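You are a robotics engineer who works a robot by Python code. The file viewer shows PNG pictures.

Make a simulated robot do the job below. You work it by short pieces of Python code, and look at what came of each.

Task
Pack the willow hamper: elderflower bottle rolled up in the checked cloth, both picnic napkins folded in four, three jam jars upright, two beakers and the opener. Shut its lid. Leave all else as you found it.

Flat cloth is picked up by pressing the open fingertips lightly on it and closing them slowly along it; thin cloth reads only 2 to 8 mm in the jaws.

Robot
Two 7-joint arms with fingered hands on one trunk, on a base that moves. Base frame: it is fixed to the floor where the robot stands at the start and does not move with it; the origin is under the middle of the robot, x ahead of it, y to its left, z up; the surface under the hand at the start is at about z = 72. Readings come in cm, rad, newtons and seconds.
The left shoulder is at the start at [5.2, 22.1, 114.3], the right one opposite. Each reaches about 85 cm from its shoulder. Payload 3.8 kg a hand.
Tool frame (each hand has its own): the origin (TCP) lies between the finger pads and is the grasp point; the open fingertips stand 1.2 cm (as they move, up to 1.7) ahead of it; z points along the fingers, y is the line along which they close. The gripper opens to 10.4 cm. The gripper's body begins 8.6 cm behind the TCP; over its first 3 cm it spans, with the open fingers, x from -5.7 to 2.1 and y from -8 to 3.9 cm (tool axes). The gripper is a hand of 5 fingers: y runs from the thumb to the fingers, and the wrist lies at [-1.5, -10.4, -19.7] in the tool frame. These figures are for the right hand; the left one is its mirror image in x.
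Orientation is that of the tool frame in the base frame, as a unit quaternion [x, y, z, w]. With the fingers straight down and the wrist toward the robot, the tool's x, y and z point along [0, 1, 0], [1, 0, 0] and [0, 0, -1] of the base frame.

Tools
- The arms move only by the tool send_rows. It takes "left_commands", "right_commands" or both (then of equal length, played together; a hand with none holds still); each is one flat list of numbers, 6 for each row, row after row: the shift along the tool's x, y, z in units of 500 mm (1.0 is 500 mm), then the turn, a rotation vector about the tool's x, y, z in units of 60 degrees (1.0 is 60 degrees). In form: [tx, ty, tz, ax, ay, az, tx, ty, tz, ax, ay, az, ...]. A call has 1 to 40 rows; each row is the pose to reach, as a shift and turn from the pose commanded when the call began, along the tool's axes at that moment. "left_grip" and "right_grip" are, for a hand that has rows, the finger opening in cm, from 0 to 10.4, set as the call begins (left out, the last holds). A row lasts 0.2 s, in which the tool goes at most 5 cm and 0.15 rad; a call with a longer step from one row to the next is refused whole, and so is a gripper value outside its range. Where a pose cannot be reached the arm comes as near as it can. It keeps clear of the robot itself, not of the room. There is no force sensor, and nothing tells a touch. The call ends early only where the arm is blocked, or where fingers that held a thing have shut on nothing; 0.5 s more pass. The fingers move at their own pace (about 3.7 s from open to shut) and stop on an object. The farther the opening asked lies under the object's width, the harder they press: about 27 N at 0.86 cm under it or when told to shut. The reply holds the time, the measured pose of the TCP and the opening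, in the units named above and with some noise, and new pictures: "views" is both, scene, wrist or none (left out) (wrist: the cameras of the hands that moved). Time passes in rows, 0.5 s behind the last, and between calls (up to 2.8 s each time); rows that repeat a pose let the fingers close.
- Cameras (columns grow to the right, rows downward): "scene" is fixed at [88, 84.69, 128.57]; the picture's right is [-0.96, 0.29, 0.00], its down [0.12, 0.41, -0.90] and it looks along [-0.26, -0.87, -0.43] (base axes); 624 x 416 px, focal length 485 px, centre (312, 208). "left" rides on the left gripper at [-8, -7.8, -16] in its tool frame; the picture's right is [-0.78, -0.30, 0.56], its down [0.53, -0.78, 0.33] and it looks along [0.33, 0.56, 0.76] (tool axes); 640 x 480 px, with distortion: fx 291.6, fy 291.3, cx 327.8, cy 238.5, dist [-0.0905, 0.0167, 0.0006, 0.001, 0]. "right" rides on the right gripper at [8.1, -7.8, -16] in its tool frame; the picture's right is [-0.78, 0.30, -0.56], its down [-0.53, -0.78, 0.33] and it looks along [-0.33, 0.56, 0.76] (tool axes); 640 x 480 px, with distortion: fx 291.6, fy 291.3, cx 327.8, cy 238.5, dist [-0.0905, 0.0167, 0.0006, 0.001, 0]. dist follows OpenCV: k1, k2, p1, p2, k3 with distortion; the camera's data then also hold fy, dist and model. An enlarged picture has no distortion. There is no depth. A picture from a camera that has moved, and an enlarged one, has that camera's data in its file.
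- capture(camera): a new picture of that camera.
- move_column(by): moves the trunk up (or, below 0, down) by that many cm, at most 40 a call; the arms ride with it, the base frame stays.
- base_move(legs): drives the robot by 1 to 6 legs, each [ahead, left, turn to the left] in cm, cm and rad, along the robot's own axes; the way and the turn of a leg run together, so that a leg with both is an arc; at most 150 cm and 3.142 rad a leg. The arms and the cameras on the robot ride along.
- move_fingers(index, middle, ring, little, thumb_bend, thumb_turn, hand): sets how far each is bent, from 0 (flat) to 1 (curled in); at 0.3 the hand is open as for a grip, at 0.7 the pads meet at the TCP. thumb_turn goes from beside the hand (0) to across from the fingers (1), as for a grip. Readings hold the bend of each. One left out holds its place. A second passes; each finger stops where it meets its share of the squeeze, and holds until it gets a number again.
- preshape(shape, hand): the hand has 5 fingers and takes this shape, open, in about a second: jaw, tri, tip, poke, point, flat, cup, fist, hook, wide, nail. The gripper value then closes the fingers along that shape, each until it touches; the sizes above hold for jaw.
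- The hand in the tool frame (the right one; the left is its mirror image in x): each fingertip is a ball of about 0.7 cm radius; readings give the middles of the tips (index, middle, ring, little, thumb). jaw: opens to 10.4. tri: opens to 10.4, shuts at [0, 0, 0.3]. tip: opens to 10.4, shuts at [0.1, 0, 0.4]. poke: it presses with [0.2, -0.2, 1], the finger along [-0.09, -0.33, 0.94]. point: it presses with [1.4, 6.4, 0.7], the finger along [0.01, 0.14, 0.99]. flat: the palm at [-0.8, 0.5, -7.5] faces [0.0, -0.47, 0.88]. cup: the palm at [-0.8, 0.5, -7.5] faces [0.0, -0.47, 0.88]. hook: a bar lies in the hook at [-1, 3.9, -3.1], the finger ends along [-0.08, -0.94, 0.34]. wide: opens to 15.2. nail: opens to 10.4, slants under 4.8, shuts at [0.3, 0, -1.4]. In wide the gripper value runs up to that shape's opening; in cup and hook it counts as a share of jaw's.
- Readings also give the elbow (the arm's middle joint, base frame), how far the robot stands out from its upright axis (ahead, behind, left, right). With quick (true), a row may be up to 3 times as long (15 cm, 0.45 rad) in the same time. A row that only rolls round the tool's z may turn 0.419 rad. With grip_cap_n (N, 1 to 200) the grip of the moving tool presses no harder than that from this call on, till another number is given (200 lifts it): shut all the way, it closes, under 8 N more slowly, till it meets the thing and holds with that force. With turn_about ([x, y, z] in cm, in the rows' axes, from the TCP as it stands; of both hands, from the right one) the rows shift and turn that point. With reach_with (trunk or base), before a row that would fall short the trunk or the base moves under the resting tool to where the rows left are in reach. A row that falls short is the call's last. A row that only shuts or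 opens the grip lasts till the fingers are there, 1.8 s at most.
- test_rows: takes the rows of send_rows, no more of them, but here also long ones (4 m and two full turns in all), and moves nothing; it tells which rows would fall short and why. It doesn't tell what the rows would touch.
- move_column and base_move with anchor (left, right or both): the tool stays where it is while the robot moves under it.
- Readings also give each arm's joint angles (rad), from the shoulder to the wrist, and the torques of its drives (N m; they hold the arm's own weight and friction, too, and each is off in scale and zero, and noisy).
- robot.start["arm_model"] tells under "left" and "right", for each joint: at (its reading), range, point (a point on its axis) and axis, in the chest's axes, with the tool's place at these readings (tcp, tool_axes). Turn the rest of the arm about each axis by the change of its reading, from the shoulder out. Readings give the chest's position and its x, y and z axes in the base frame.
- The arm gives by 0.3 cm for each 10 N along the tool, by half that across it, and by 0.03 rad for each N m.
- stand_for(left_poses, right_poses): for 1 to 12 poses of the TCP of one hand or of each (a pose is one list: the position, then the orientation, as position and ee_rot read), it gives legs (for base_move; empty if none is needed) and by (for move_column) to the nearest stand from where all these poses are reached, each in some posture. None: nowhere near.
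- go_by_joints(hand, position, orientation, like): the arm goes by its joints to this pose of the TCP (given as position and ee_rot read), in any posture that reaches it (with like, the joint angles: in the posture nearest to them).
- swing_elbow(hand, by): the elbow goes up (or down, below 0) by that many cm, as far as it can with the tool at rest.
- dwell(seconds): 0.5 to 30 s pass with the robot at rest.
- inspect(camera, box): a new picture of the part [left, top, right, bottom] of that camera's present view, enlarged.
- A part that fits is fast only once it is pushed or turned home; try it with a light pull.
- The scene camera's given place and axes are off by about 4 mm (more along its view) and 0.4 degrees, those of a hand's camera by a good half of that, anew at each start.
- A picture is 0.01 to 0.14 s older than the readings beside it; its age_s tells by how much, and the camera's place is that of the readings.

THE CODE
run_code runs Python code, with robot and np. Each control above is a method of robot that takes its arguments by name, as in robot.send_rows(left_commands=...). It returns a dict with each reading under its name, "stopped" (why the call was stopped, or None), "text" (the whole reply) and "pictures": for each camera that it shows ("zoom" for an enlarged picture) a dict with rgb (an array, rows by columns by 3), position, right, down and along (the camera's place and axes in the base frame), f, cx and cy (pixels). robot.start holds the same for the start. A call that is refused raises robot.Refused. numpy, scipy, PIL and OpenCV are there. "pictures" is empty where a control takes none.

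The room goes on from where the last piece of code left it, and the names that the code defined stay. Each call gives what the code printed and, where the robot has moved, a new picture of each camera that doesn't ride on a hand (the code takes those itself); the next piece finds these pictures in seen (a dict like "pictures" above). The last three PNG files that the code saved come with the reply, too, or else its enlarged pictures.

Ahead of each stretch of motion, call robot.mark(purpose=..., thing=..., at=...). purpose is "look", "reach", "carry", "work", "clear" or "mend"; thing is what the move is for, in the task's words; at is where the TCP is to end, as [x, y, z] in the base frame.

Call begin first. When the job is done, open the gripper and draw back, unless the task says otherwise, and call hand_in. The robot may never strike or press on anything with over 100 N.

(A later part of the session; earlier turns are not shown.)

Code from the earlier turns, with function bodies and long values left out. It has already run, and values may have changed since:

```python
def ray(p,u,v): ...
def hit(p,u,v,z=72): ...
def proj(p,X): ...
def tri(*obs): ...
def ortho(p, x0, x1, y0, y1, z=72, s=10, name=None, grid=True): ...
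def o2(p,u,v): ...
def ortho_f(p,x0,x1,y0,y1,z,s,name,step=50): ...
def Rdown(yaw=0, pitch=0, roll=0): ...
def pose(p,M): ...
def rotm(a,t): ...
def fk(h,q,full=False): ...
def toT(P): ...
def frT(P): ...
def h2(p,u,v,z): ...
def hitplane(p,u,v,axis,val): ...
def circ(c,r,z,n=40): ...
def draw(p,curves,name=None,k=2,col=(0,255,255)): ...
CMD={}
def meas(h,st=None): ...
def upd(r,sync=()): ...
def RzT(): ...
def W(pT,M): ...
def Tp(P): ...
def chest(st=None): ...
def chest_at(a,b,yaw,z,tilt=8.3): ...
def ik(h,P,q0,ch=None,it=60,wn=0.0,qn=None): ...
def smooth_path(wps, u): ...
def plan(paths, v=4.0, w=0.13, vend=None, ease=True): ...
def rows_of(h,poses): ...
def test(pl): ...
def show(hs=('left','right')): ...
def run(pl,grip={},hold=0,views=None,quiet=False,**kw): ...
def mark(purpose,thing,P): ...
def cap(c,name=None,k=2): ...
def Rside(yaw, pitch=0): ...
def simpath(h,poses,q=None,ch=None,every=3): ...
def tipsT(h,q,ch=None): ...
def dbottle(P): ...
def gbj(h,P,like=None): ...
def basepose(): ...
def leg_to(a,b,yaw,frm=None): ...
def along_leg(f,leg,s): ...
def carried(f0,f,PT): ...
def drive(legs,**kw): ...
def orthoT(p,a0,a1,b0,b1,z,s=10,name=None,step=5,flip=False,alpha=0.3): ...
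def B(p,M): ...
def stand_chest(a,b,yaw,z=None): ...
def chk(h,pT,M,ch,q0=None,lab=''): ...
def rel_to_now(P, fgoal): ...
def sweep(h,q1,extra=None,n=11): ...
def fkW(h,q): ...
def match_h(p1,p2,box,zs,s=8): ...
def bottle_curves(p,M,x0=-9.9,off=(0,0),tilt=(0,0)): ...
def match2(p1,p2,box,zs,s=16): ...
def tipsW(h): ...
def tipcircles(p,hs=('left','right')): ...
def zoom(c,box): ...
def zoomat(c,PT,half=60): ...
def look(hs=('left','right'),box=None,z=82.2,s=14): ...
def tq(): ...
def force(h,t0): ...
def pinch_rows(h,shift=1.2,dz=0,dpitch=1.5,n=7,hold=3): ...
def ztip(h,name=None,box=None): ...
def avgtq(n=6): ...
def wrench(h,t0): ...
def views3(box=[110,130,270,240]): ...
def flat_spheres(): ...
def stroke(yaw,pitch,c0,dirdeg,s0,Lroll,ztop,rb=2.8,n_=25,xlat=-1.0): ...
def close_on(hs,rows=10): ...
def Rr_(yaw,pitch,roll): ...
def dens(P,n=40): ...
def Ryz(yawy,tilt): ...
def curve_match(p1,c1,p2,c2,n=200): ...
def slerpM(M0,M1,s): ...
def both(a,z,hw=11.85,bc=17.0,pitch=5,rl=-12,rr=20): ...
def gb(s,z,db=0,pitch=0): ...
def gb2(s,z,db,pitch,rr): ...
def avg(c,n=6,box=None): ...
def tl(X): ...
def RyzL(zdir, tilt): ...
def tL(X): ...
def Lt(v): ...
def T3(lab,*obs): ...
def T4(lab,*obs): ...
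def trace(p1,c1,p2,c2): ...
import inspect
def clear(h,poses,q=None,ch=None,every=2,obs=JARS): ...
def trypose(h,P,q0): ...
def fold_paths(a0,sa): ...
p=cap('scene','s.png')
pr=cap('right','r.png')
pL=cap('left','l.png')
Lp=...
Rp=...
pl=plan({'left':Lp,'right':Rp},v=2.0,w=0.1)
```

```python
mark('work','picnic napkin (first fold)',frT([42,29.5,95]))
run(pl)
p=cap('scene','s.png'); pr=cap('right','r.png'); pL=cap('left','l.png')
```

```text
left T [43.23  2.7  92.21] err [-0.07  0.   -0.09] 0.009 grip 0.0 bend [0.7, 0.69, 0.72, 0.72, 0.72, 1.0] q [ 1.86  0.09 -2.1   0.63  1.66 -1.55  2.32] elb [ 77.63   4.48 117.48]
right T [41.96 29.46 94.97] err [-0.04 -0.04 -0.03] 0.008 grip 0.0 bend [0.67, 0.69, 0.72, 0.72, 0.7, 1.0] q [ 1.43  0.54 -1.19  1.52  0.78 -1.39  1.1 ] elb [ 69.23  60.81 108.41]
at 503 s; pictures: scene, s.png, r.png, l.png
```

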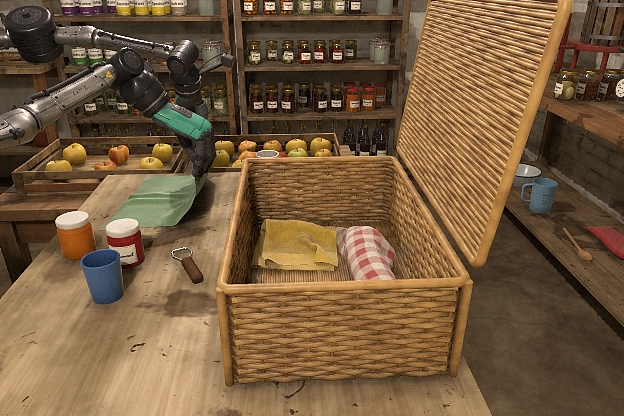

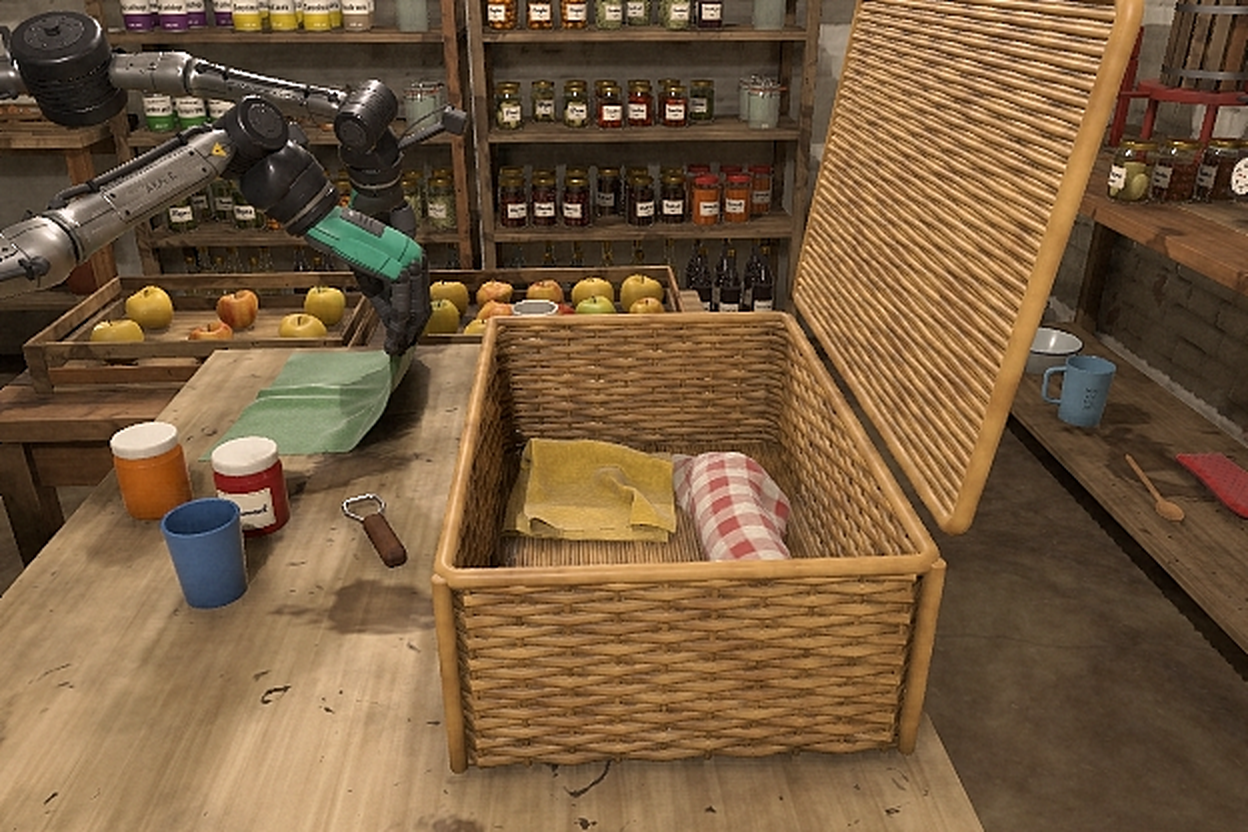

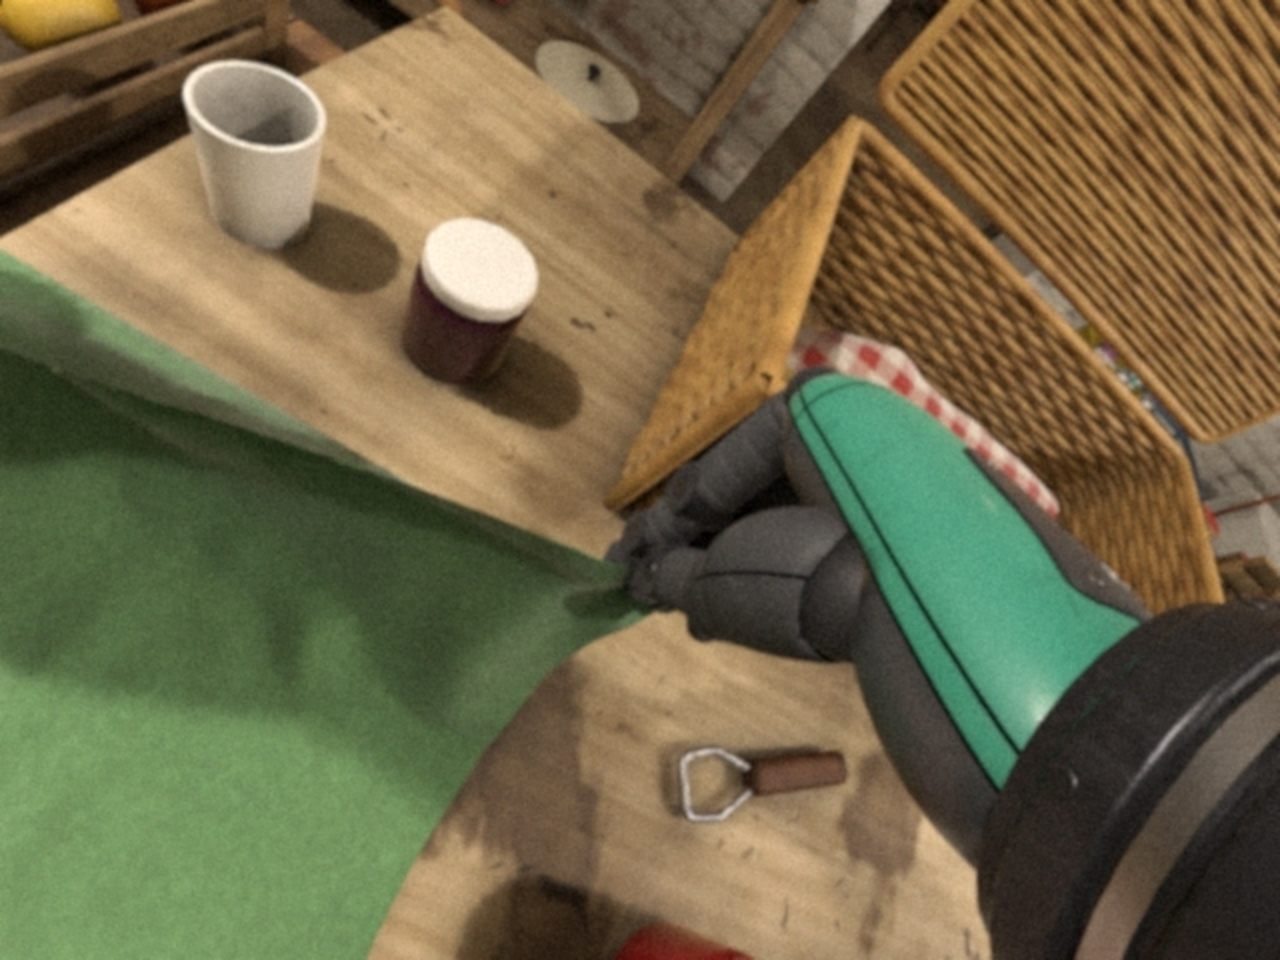

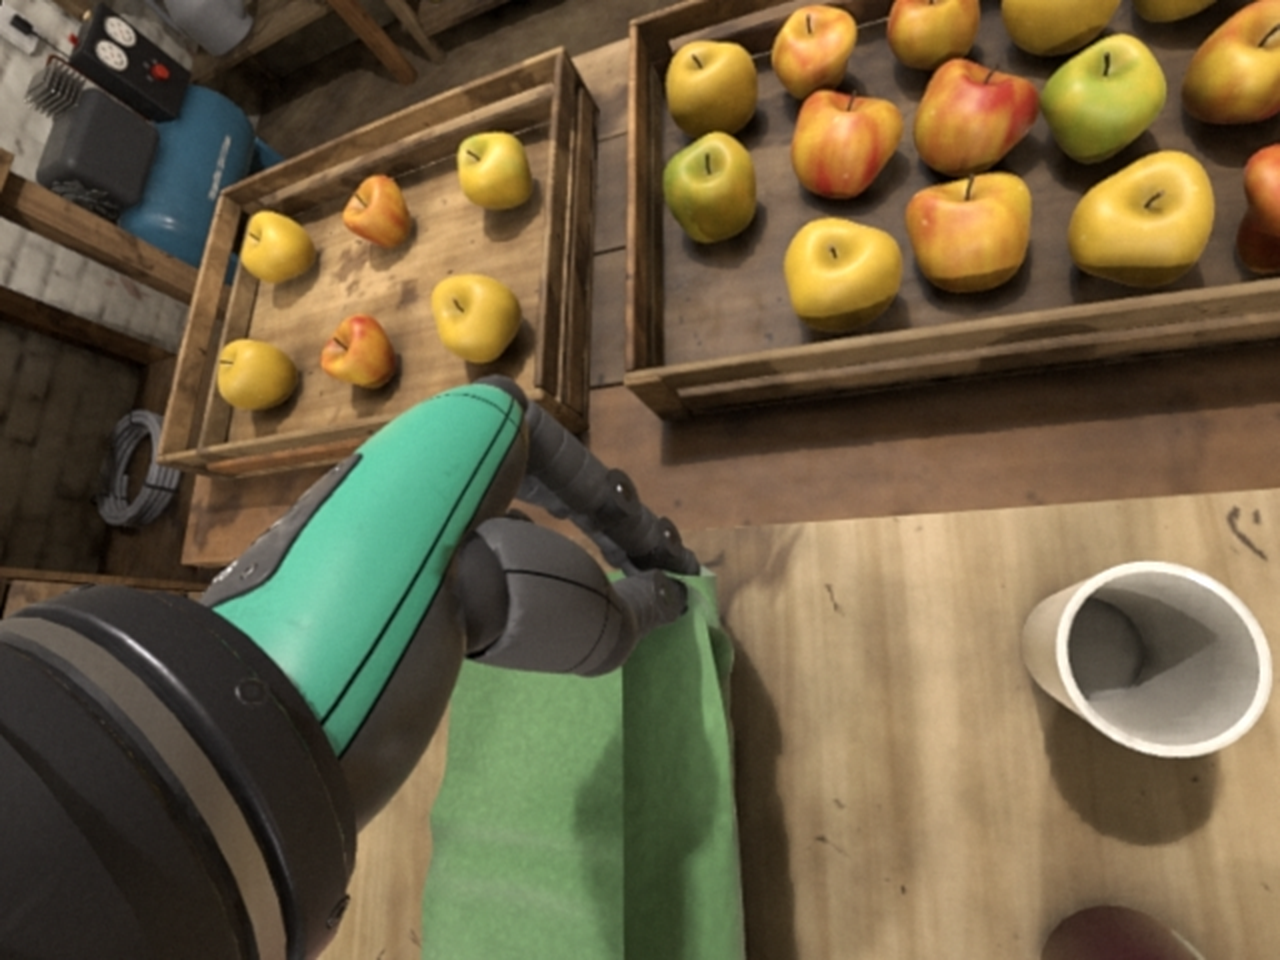

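```python
z1=zoom('scene',[85,150,235,250]);draw(z1,[],'z0.png')
for uv in [(295,351),(275,380),(257,400),(203,459),(345,452),(385,351)]: print(uv,h2(p,*uv,82.2).round(1))
print('left',[h2(pL,*uv,82.2).round(1) for uv in [(462,665),(445,780),(430,825),(422,950)]])
print('right',[h2(pr,*uv,82.2).round(1) for uv in [(370,958),(410,870)]])
```

```text
(295, 351) [60.3 -0.1 82.2]
(275, 380) [60.4  9.5 82.2]
(257, 400) [61.  15.3 82.2]
(203, 459) [62.6 29.9 82.2]
(345, 452) [48.4 29.4 82.2]
(385, 351) [48.6  0.7 82.2]
left [array([59.1,  5.8, 82.2]), array([60. , 12.1, 82.2]), array([60.9, 14.6, 82.2]), array([61.3, 21.1, 82.2])]
right [array([56.1, 29.4, 82.2]), array([52.8, 29.3, 82.2])]
at 504 s; pictures: z0.png
```

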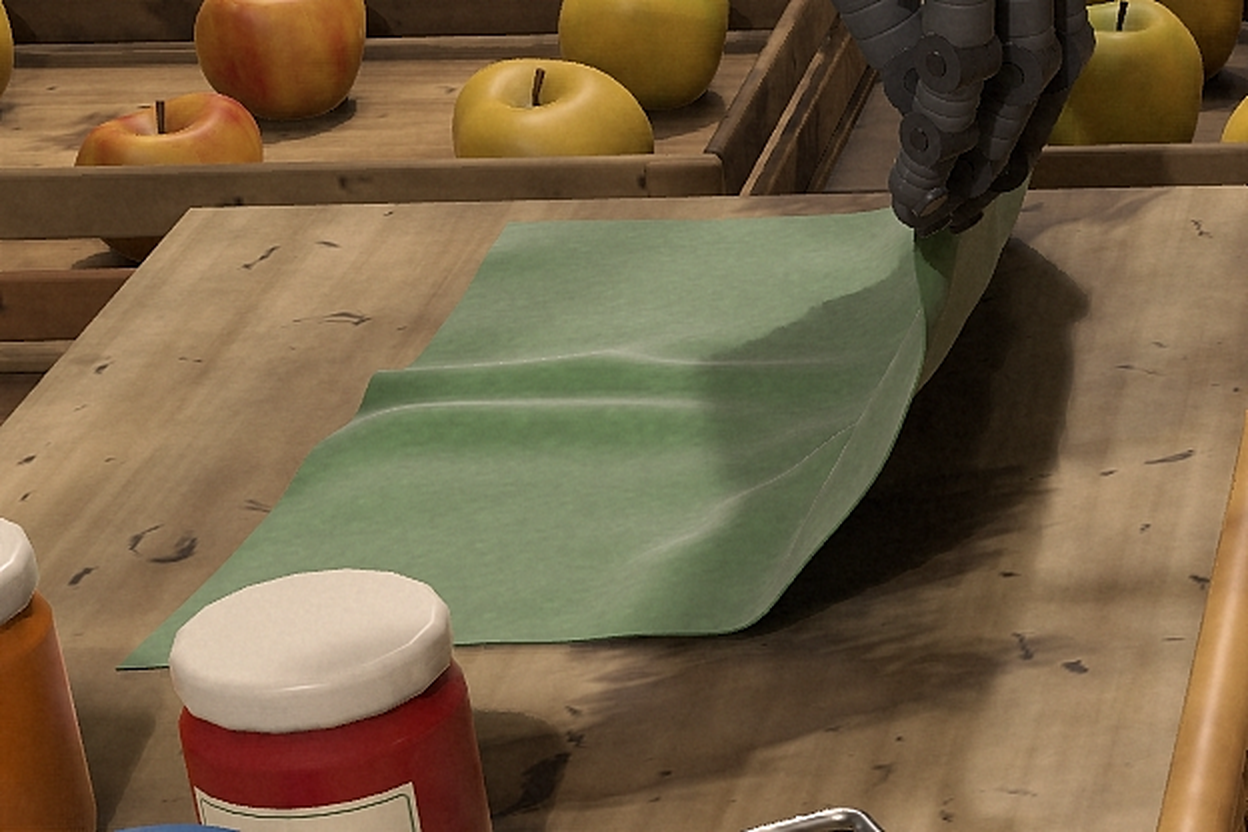

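```python
Lp=[W([43.5,2.4,89.8],Rdown(289,-13,-9)),W([46.5,2.1,88],Rdown(286,-13,-6)),W([51,1.8,86.2],Rdown(283,-12,-3)),W([55.8,1.6,84.7],Rdown(280,-12,0))]
Rp=[W([43.5,29.3,92],Rdown(181,0,4)),W([48,29.1,89.3],Rdown(180,0,3)),W([54,28.8,86.8],Rdown(179,0,2)),W([60.6,28.5,84.7],Rdown(178,0,0))]
pl=plan({'left':Lp,'right':Rp},v=2.0,w=0.1);test(pl)
simpath('left',pl['left'],every=4);clear('right',pl['right'],every=4)
print([round(float(np.linalg.norm(a[0]-b[0])),1) for a,b in zip(pl['left'],pl['right'])])
mark('work','picnic napkin (first fold)',frT([60.6,28.5,84.7]))
run(pl)
z1=zoom('scene',[85,150,235,250]);draw(z1,[],'z0.png'); pr=cap('right','r.png'); pL=cap('left','l.png')
```

```text
13 rows: every row is in reach
0 [ 1.86  0.1  -2.1   0.66  1.65 -1.53  2.33] 0.0 0.00 elb [ 77.75   4.   117.52] wr [ 45.71   9.92 112.78]
4 [ 1.87  0.23 -2.12  0.9   1.63 -1.47  2.33] 0.0 0.00 elb [ 78.83   0.43 117.65] wr [ 48.04   8.71 109.46]
8 [ 1.92  0.38 -2.16  1.22  1.6  -1.45  2.39] 0.0 0.00 elb [ 80.91  -3.68 118.95] wr [ 52.49   8.29 107.41]
12 [ 1.96  0.49 -2.19  1.43  1.57 -1.44  2.42] 0.0 0.00 elb [ 82.7   -6.3  119.62] wr [ 56.21   7.88 106.17]
0 [ 1.42  0.54 -1.2   1.51  0.77 -1.39  1.11] e0.0 elb [ 69.2  60.7 108.2] wr [ 52.4  32.9 113.9] cam [ 50.1  23.  111. ] quince 22.5 red 22.4 blue 21.8
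4 [ 1.33  0.58 -1.27  1.71  0.67 -1.45  1.29] e0.0 elb [ 70.3  62.1 105.9] wr [ 58.   31.7 109.1] cam [ 55.3  21.9 106. ] quince 18.7 red 19.5 blue 19.8
8 [ 1.25  0.61 -1.33  1.93  0.57 -1.57  1.46] e0.0 elb [ 71.3  63.  104.1] wr [ 65.1  30.7 106.2] cam [ 62.3  21.  102.8] quince 16.3 red 19.3 blue 19.6
12 [ 1.2   0.59 -1.4   2.07  0.5  -1.7   1.59] e0.0 elb [ 71.8  62.5 102.6] wr [ 71.1  29.6 104.4] cam [ 68.1  20.1 100.7] quince 15.3 red 20.5 blue 19.9
[26.9, 27.0, 27.0, 27.0, 27.1, 27.1, 27.1, 27.2, 27.2, 27.2, 27.3, 27.3, 27.3]
left T [55.79  1.56 84.66] err [-0.01 -0.04 -0.04] 0.004 grip 0.0 bend [0.7, 0.69, 0.72, 0.72, 0.72, 1.0] q [ 1.91  0.52 -2.12  1.42  1.52 -1.48  2.42] elb [ 82.95  -6.93 118.5 ]
right T [60.54 28.5  84.7 ] err [-0.06 -0.    0.  ] 0.008 grip 0.0 bend [0.67, 0.69, 0.72, 0.72, 0.7, 1.0] q [ 1.19  0.59 -1.38  2.07  0.48 -1.7   1.58] elb [ 71.98  62.64 102.31]
at 511 s; pictures: scene, z0.png, r.png, l.png
```

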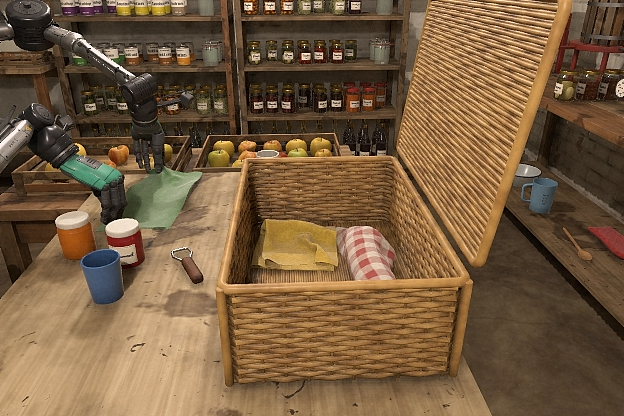

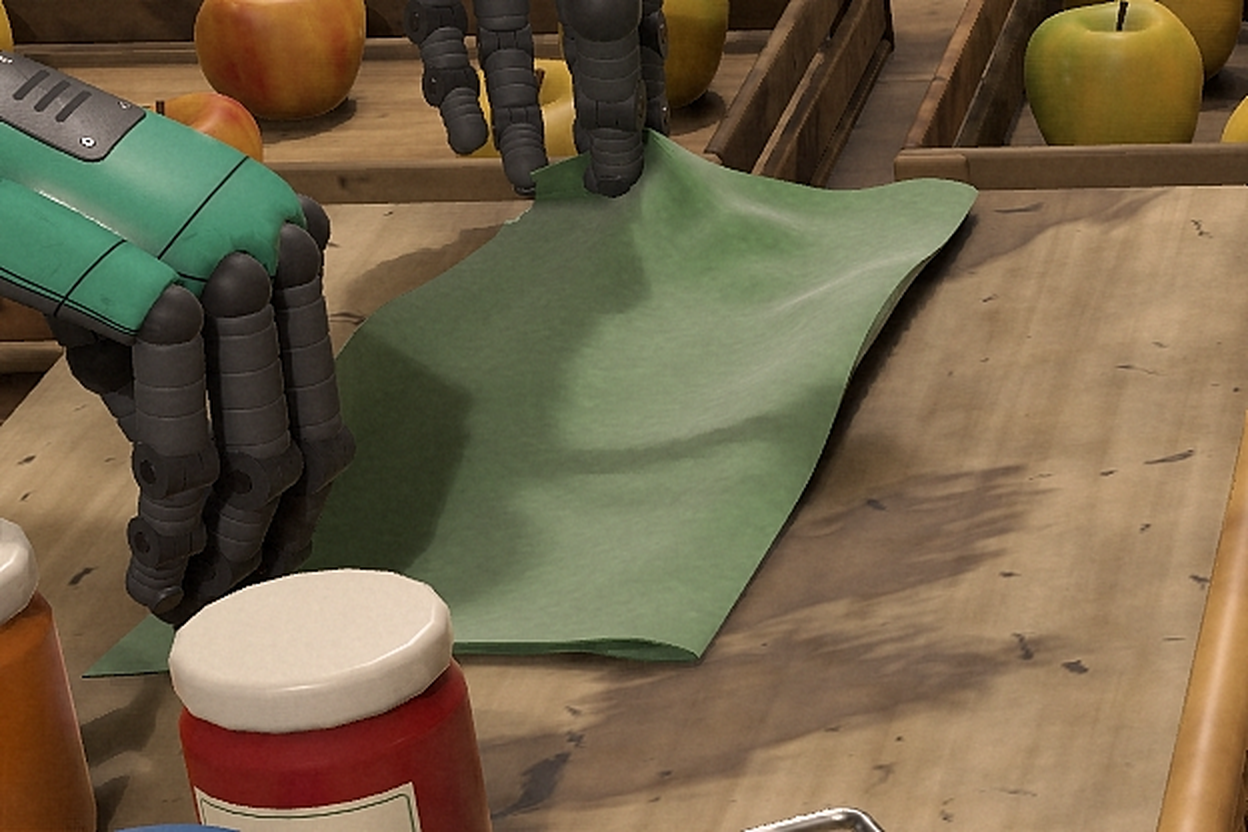

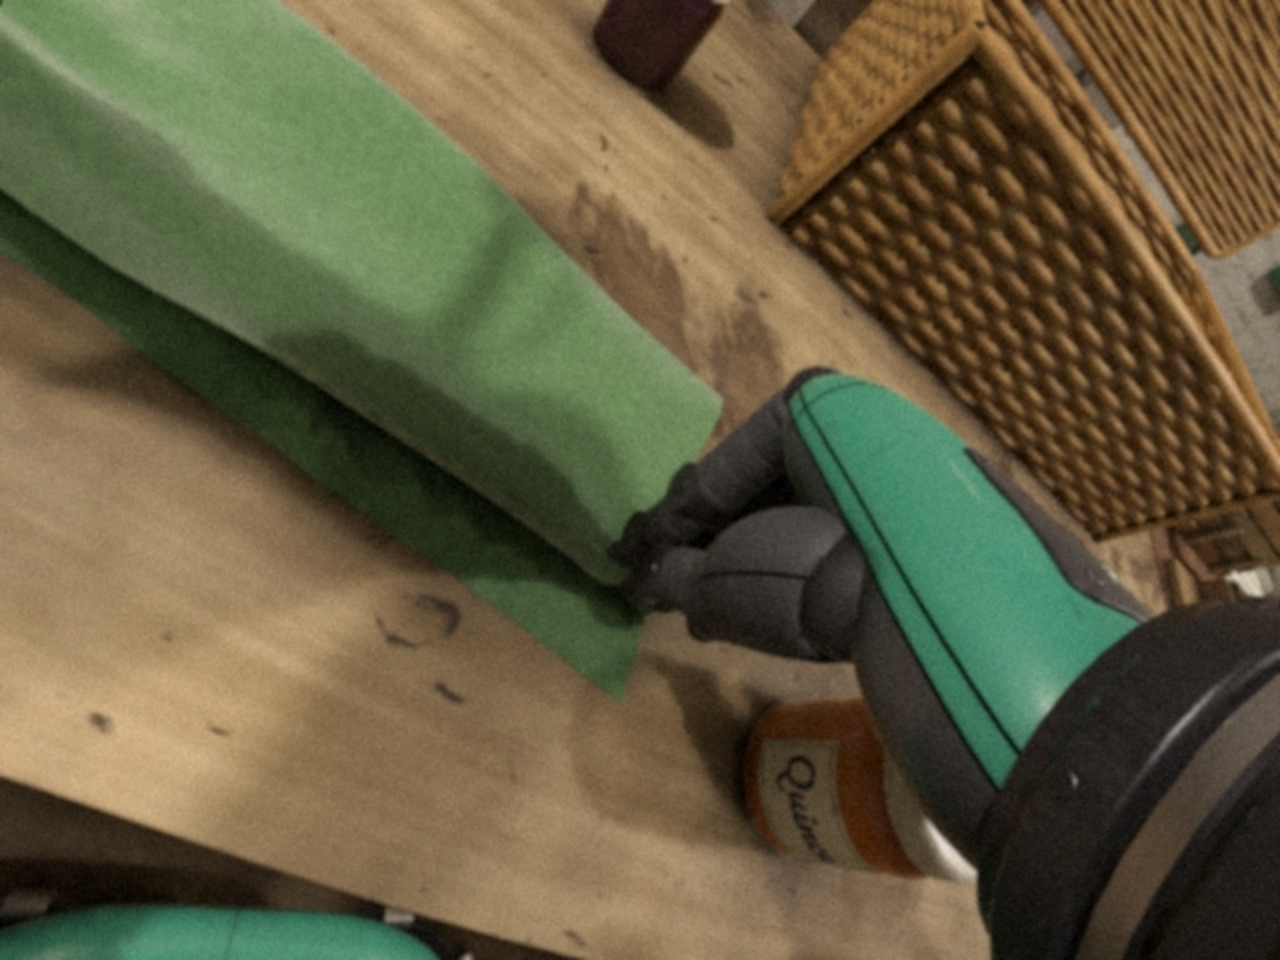

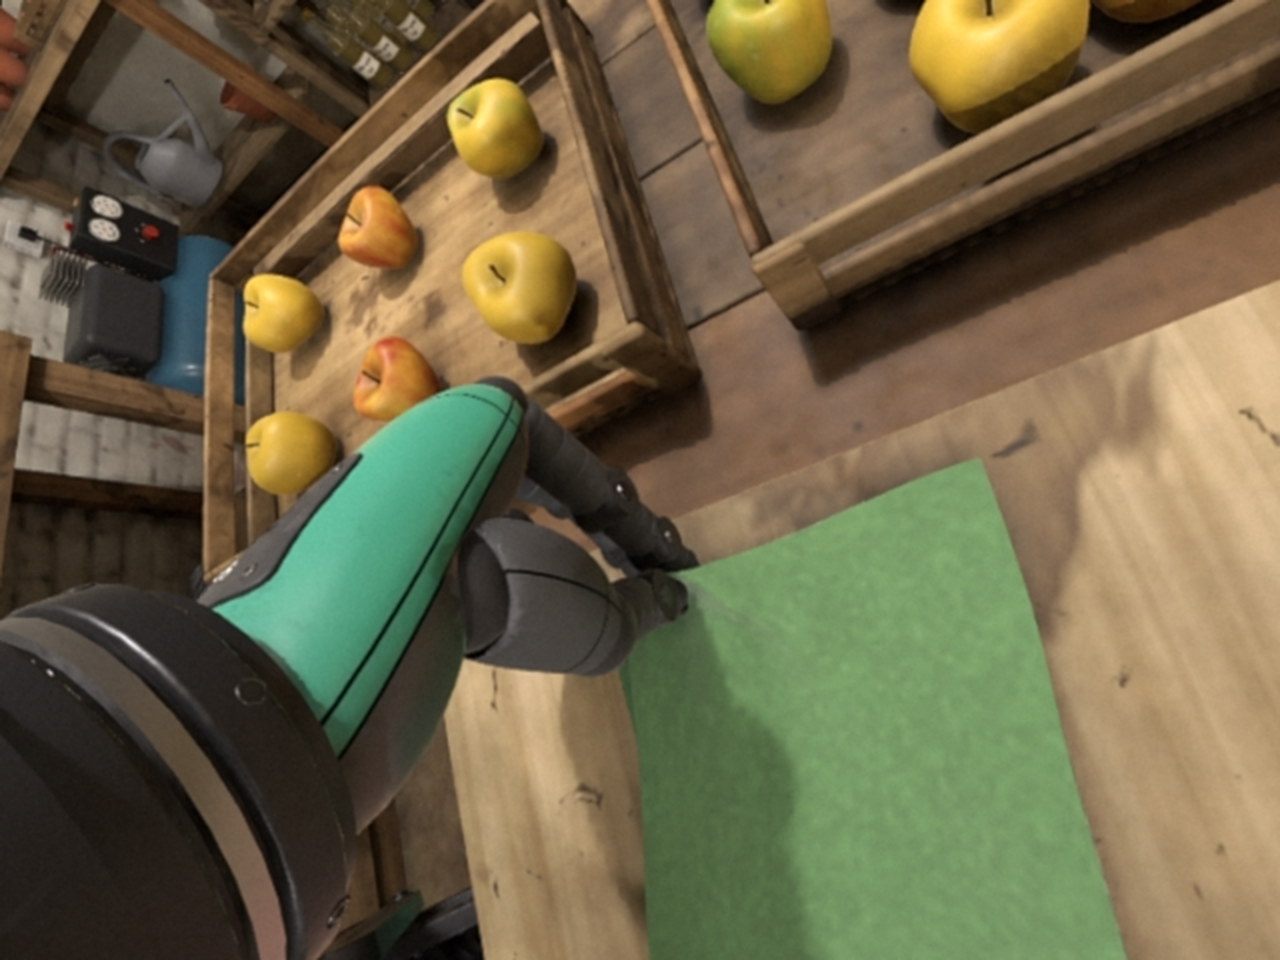

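```python
print('bottom R',[h2(pr,*uv,82.2).round(1) for uv in [(622,702),(460,580),(290,462),(110,325),(0,255)]])
print('bottom L',[h2(pL,*uv,82.2).round(1) for uv in [(620,675),(635,730),(646,950)]], 'W scene',h2(z1,82,677,82.2).round(1))
print('spine L',[h2(pL,*uv,82.8).round(1) for uv in [(980,460),(1040,640),(1125,955)]],'spine R',[h2(pr,*uv,82.6).round(1) for uv in [(722,402),(500,185),(285,0)]],h2(z1,698,658,82.3).round(1))
trace(pr,[(600,578),(480,492),(400,440),(260,350),(110,268),(0,188)],z1,[(260,560),(290,470),(335,360),(365,320),(440,275),(505,225),(535,200)])
print('X',h2(z1,533,172,84.8).round(1))
```

```text
bottom R [array([63.7, 30.2, 82.2]), array([62.4, 23.4, 82.2]), array([61.7, 17.3, 82.2]), array([60.7, 11.3, 82.2]), array([60.6,  8.1, 82.2])]
bottom L [array([59.9,  3.8, 82.2]), array([59.9,  5.9, 82.2]), array([61.8, 13.4, 82.2])] W scene [63.6 30.7 82.2]
spine L [array([45.5,  1. , 82.8]), array([46. ,  6.3, 82.8]), array([47. , 14.2, 82.8])] spine R [array([49.4, 30.4, 82.6]), array([46.7, 17. , 82.6]), array([45.4,  6.1, 82.6])] [48.8 31.  82.3]
(600, 578) [60.4 27.3 83.5] 0.23 b range 27.3 27.2
(480, 492) [60.4 22.4 84.3] 0.01 b range 22.4 22.3
(400, 440) [60.5 19.7 84.8] 0.0 b range 19.7 19.7
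(260, 350) [60.4 15.5 85.1] 0.01 b range 15.5 15.5
(110, 268) [60.2 11.3 84.2] 0.01 b range 11.3 11.2
(0, 188) [59.7  8.  83.9] 0.01 b range 8.0 7.9
X [58.6  3.4 84.8]
at 511 s; pictures: none, as the robot has not moved
```

```python
mark('clear','picnic napkin',frT([63,28.5,90]))
Lp=[W([56.2,0.3,84.8],Rdown(280,-12,0))];Rp=[W([62.0,28.6,84.8],Rdown(178,0,0))]
pl1=plan({'left':Lp,'right':Rp},v=0.45)
Lp=[W([56.8,-0.8,87.5],Rdown(277,-10,0)),W([60,-3,95],Rdown(250,0,0)),W([66,-5,101],Rdown(210,10,0))]
Rp=[W([62.8,28.3,87.5],Rdown(180,0,0)),W([60,24,93],Rdown(215,0,0)),W([53,16.5,94],Rdown(260,0,0))]
pl2={'left':None}
sav=dict(CMD)
for h in pl1: CMD[h]=pl1[h][-1]
pl2=plan({'left':Lp,'right':Rp},v=[2,3.5,3.5],w=0.13);CMD.update(sav)
pl={h:pl1[h]+pl2[h] for h in pl1};test(pl);simpath('left',pl['left'],every=50);clear('right',pl['right'],every=5)
run(pl,grip={'left':3.2,'right':3.2})
z1=zoom('scene',[85,150,235,250]);draw(z1,[],'z0.png'); pr=cap('right','r.png'); pL=cap('left','l.png')
```

```text
19 rows: every row is in reach
0 [ 1.91  0.52 -2.12  1.43  1.52 -1.48  2.42] 0.0 0.00 elb [ 82.98  -6.92 118.59] wr [ 56.25   7.76 106.17]
18 [ 2.57  1.37 -2.32  2.35  0.95 -1.29  1.36] 0.0 0.00 elb [105.53 -18.41 119.42] wr [ 78.63   0.55 118.61]
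0 [ 1.18  0.59 -1.38  2.07  0.49 -1.71  1.58] e0.0 elb [ 72.   62.5 102.2] wr [ 71.2  29.7 104.4] cam [ 68.2  20.1 100.7] quince 15.3 red 20.6 blue 19.9
5 [ 1.18  0.59 -1.38  2.13  0.48 -1.76  1.61] e0.0 elb [ 72.1  62.6 102.1] wr [ 72.9  29.8 105. ] cam [ 70.   20.3 101.3] quince 16.0 red 21.5 blue 20.3
10 [ 1.32  0.63 -1.27  2.12  0.74 -1.5   1.12] e0.0 elb [ 70.8  63.5 105.9] wr [ 69.5  31.2 112. ] cam [ 71.4  21.4 108.3] quince 21.0 red 24.2 blue 22.6
15 [ 1.4   0.52 -1.23  1.72  1.17 -1.15  0.25] e0.0 elb [ 69.3  60.2 107.5] wr [ 59.2  29.4 113.6] cam [ 66.6  22.8 109.9] quince 21.4 red 22.6 blue 21.9
18 [ 1.43  0.36 -1.21  1.4   1.41 -1.14 -0.24] e0.0 elb [ 68.6  55.7 108. ] wr [ 53.3  27.1 113.7] cam [ 62.3  22.8 110. ] quince 21.1 red 21.8 blue 21.6
left T [ 65.94  -4.98 101.02] err [-0.06  0.02  0.02] 0.004 grip 3.23 bend [0.57, 0.57, 0.58, 0.58, 0.57, 1.0] q [ 2.38  1.39 -2.13  2.35  0.93 -1.33  1.34] elb [105.29 -18.63 118.28]
right T [52.91 16.54 93.97] err [-0.09  0.04 -0.03] 0.009 grip 3.37 bend [0.58, 0.57, 0.57, 0.58, 0.57, 1.0] q [ 1.42  0.36 -1.2   1.4   1.42 -1.15 -0.25] elb [ 68.53  55.64 107.81]
at 517 s; pictures: scene, z0.png, r.png, l.png
```

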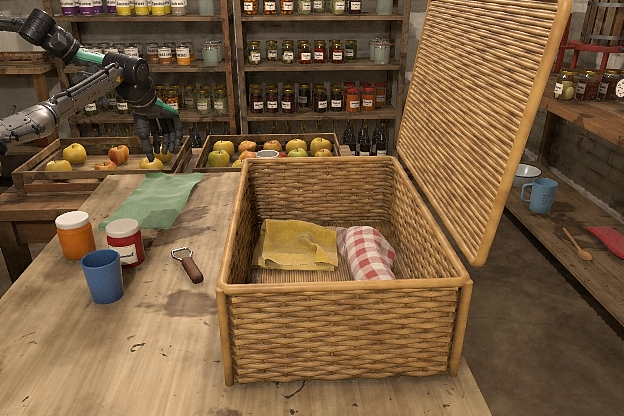

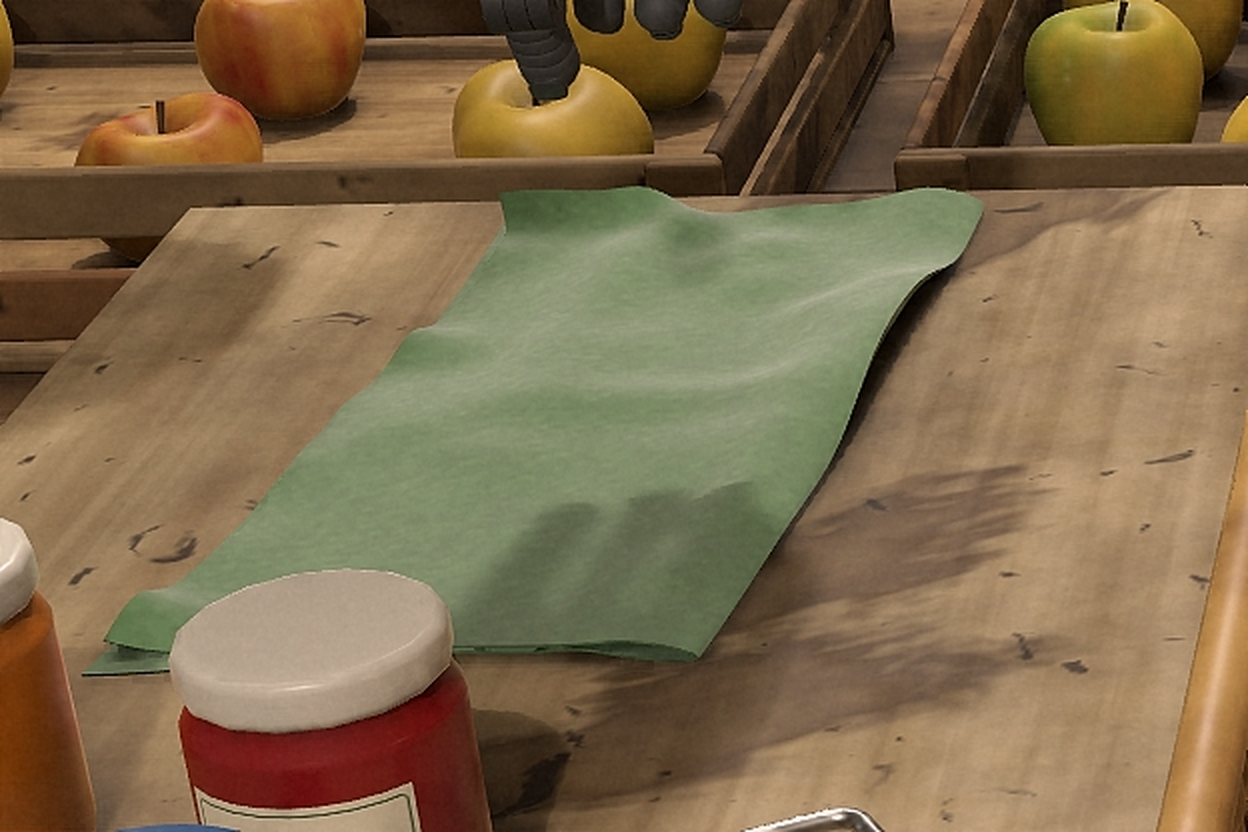

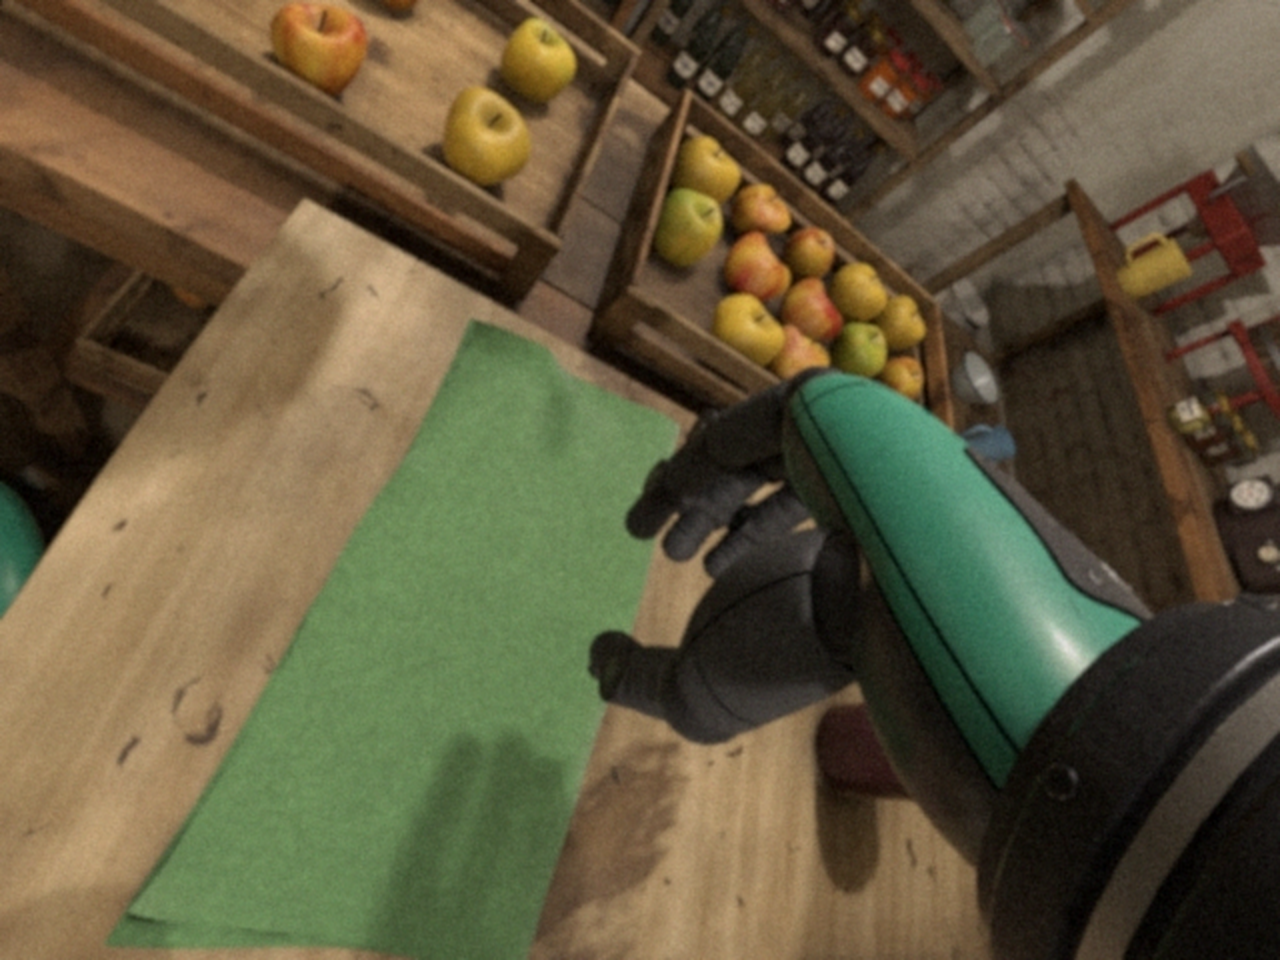

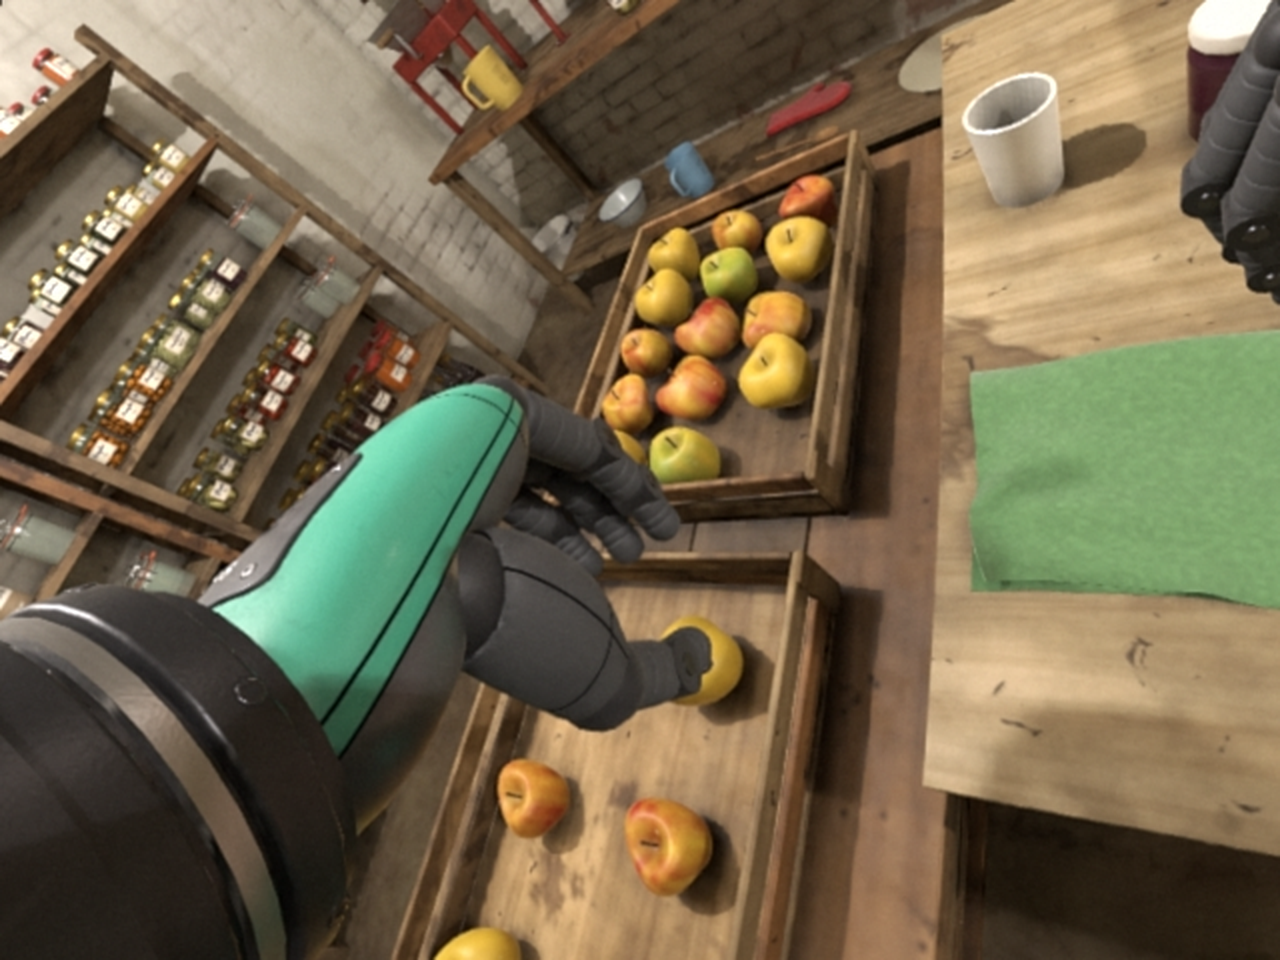

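```python
print('R',[h2(pr,*uv,z).round(1) for uv,z in [((106,945),82.2),((128,915),82.6),((380,950),82.3),((472,320),83.2),((678,425),82.8),((615,690),82.5),((530,955),82.5),((290,640),82.4)]])
print('L',[h2(pL,*uv,z).round(1) for uv,z in [((970,372),82.8),((972,590),82.2),((1279,331),82.5)]])
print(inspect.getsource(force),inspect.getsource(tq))
```

```text
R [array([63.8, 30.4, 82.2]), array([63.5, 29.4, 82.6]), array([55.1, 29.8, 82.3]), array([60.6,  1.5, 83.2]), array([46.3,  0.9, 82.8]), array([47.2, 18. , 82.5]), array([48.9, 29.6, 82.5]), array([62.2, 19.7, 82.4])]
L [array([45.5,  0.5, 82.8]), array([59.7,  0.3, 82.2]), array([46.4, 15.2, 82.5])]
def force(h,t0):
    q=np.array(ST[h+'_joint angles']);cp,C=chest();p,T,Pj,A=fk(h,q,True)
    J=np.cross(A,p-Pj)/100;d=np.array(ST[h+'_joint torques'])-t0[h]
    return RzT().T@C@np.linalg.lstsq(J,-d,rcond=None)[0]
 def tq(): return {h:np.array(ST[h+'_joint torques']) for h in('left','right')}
at 517 s; pictures: none, as the robot has not moved
```

```python
mark('reach','picnic napkin (middle, second fold)',frT([53,15.15,82.9]))
run(plan({'right':[W([53,15.15,86],Rdown(264.5,0,0)),W([53,15.15,84.6],Rdown(264.5,0,0))]},v=[1.6,0.9]),grip={'right':7},hold=1);t0=tq()
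run(plan({'right':[W([53,15.15,82.95],Rdown(264.5,0,0))]},v=0.7))
print(force('right',t0).round(1),np.array([toT(x) for x in tipsW('right')]).round(2))
z1=zoom('scene',[85,150,235,250]);draw(z1,[],'z0.png'); pr=cap('right','r.png')
```

```text
right T [52.91 15.16 84.58] err [-0.09  0.01 -0.02] 0.003 grip 6.83 bend [0.43, 0.43, 0.43, 0.44, 0.44, 0.99] q [ 1.31  0.29 -1.26  1.26  1.4  -1.02 -0.43] elb [ 69.57  53.83 104.09]
right T [52.89 15.14 83.42] err [-0.11 -0.01  0.47] 0.010 grip 6.8 bend [0.43, 0.44, 0.43, 0.44, 0.44, 0.99] q [ 1.28  0.29 -1.26  1.24  1.4  -0.99 -0.46] elb [ 69.88  53.78 103.51]
[-0.6 -1.2  6.8] [[53.01 10.88 83.04]
 [51.37 11.07 83.16]
 [49.8  11.21 83.32]
 [48.25 11.31 84.73]
 [53.33 19.43 83.12]]
at 520 s; pictures: scene, z0.png, r.png
```

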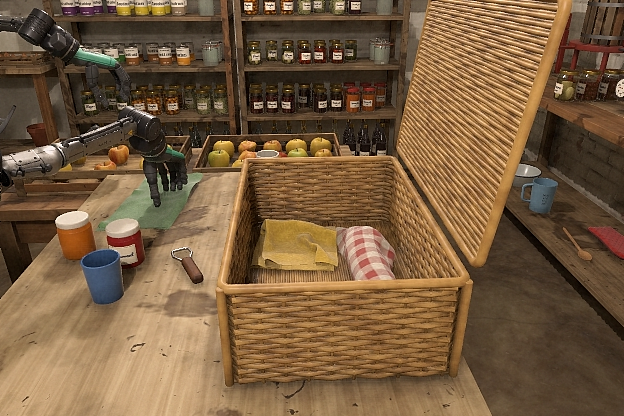

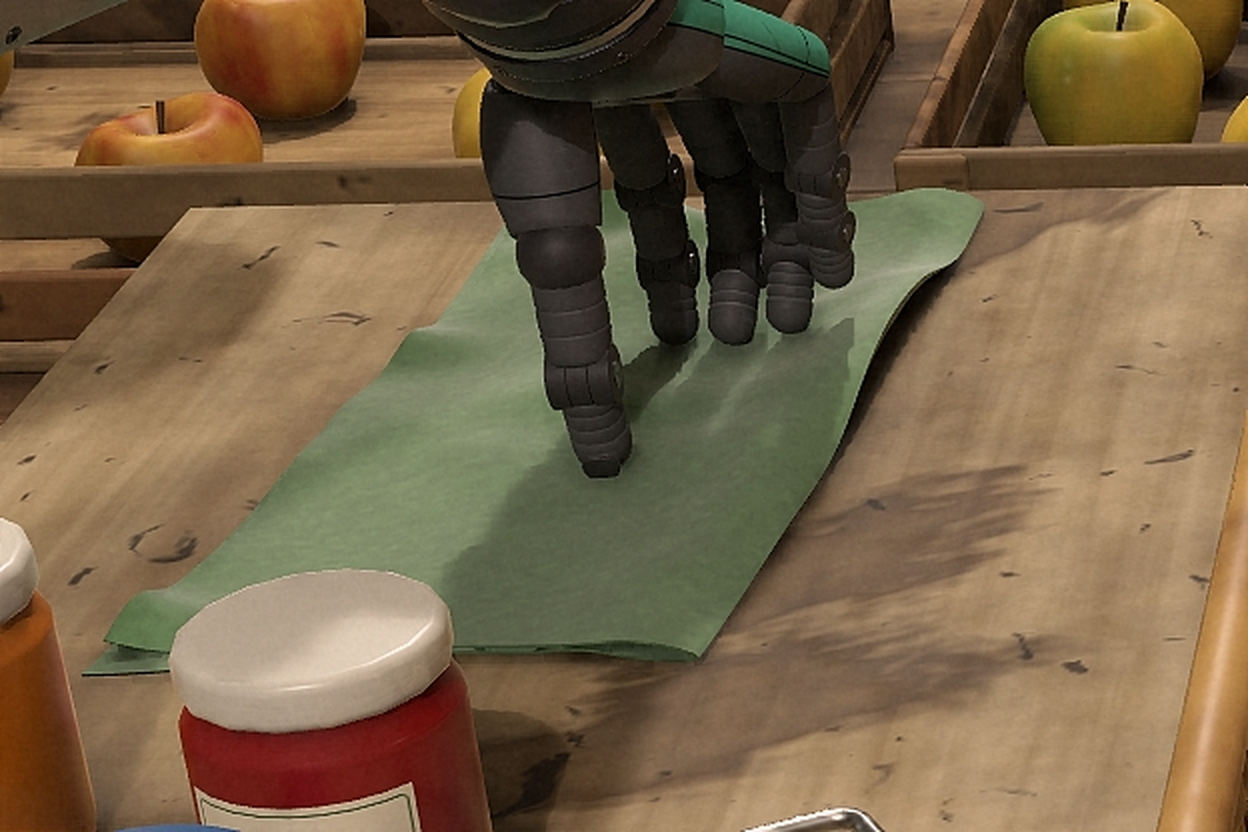

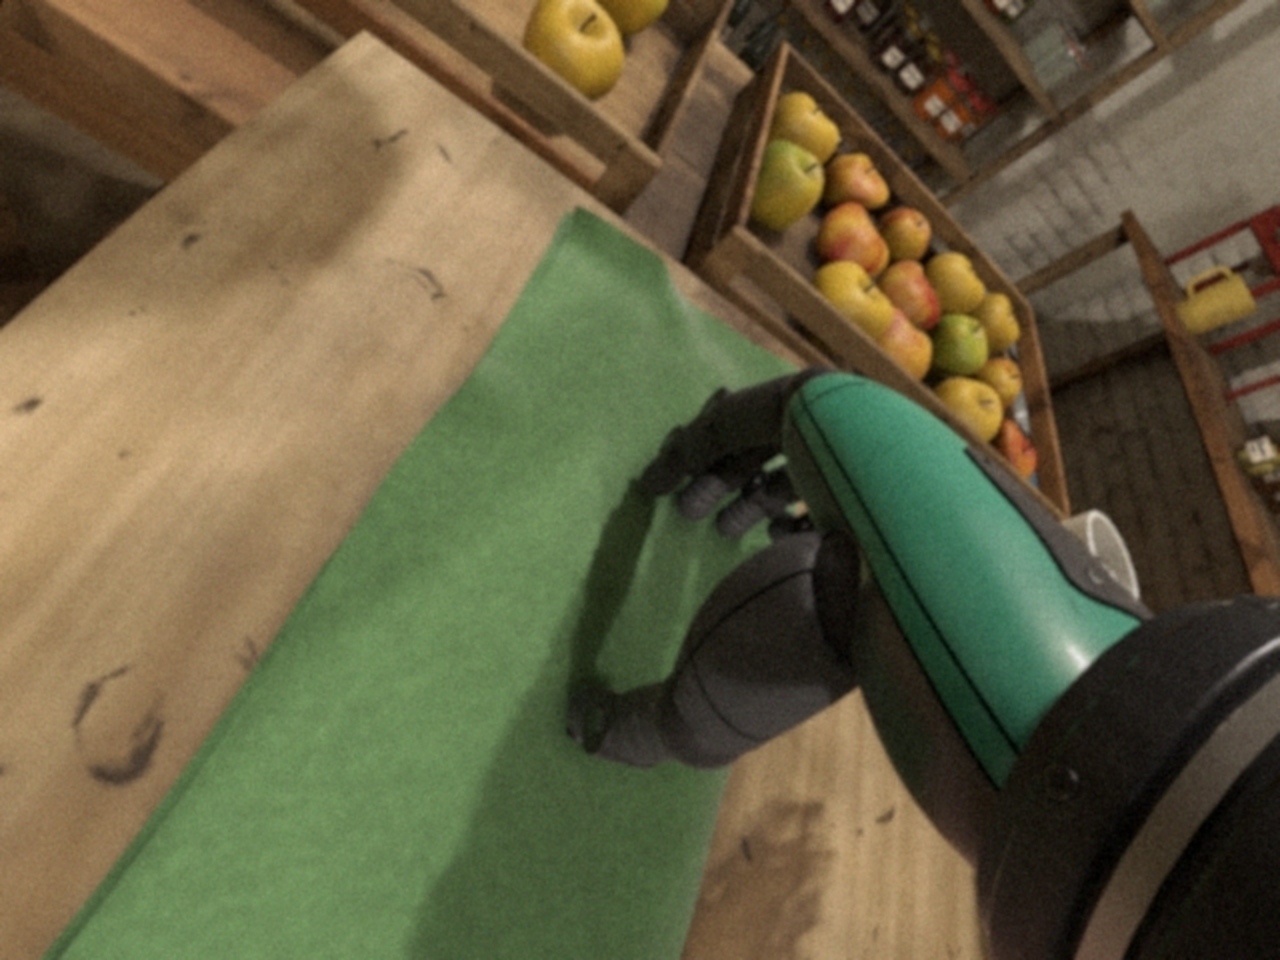

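```python
mark('work','picnic napkin (second fold)',frT([53,15.15,82.95]))
close_on(['right'],rows=14)
z1=zoom('scene',[85,150,235,250]);draw(z1,[],'z0.png'); pr=cap('right','r.png');pL=cap('left','l.png')
```

```text
right gap 1.5 1.19 [[0.55, 0.09, 0.44], [-1.2, -0.22, 0.46], [-2.64, 0.03, 0.12], [-4.32, 3.96, -1.21], [0.16, -1.41, 0.21]]
right T [52.9  15.13 83.43] err [-0.1  -0.02  0.48] 0.006 grip 0.0 bend [0.71, 0.72, 0.72, 0.45, 0.64, 1.0] q [ 1.29  0.29 -1.27  1.24  1.39 -1.   -0.45] elb [ 69.81  53.67 103.59]
at 527 s; pictures: scene, z0.png, r.png, l.png
```

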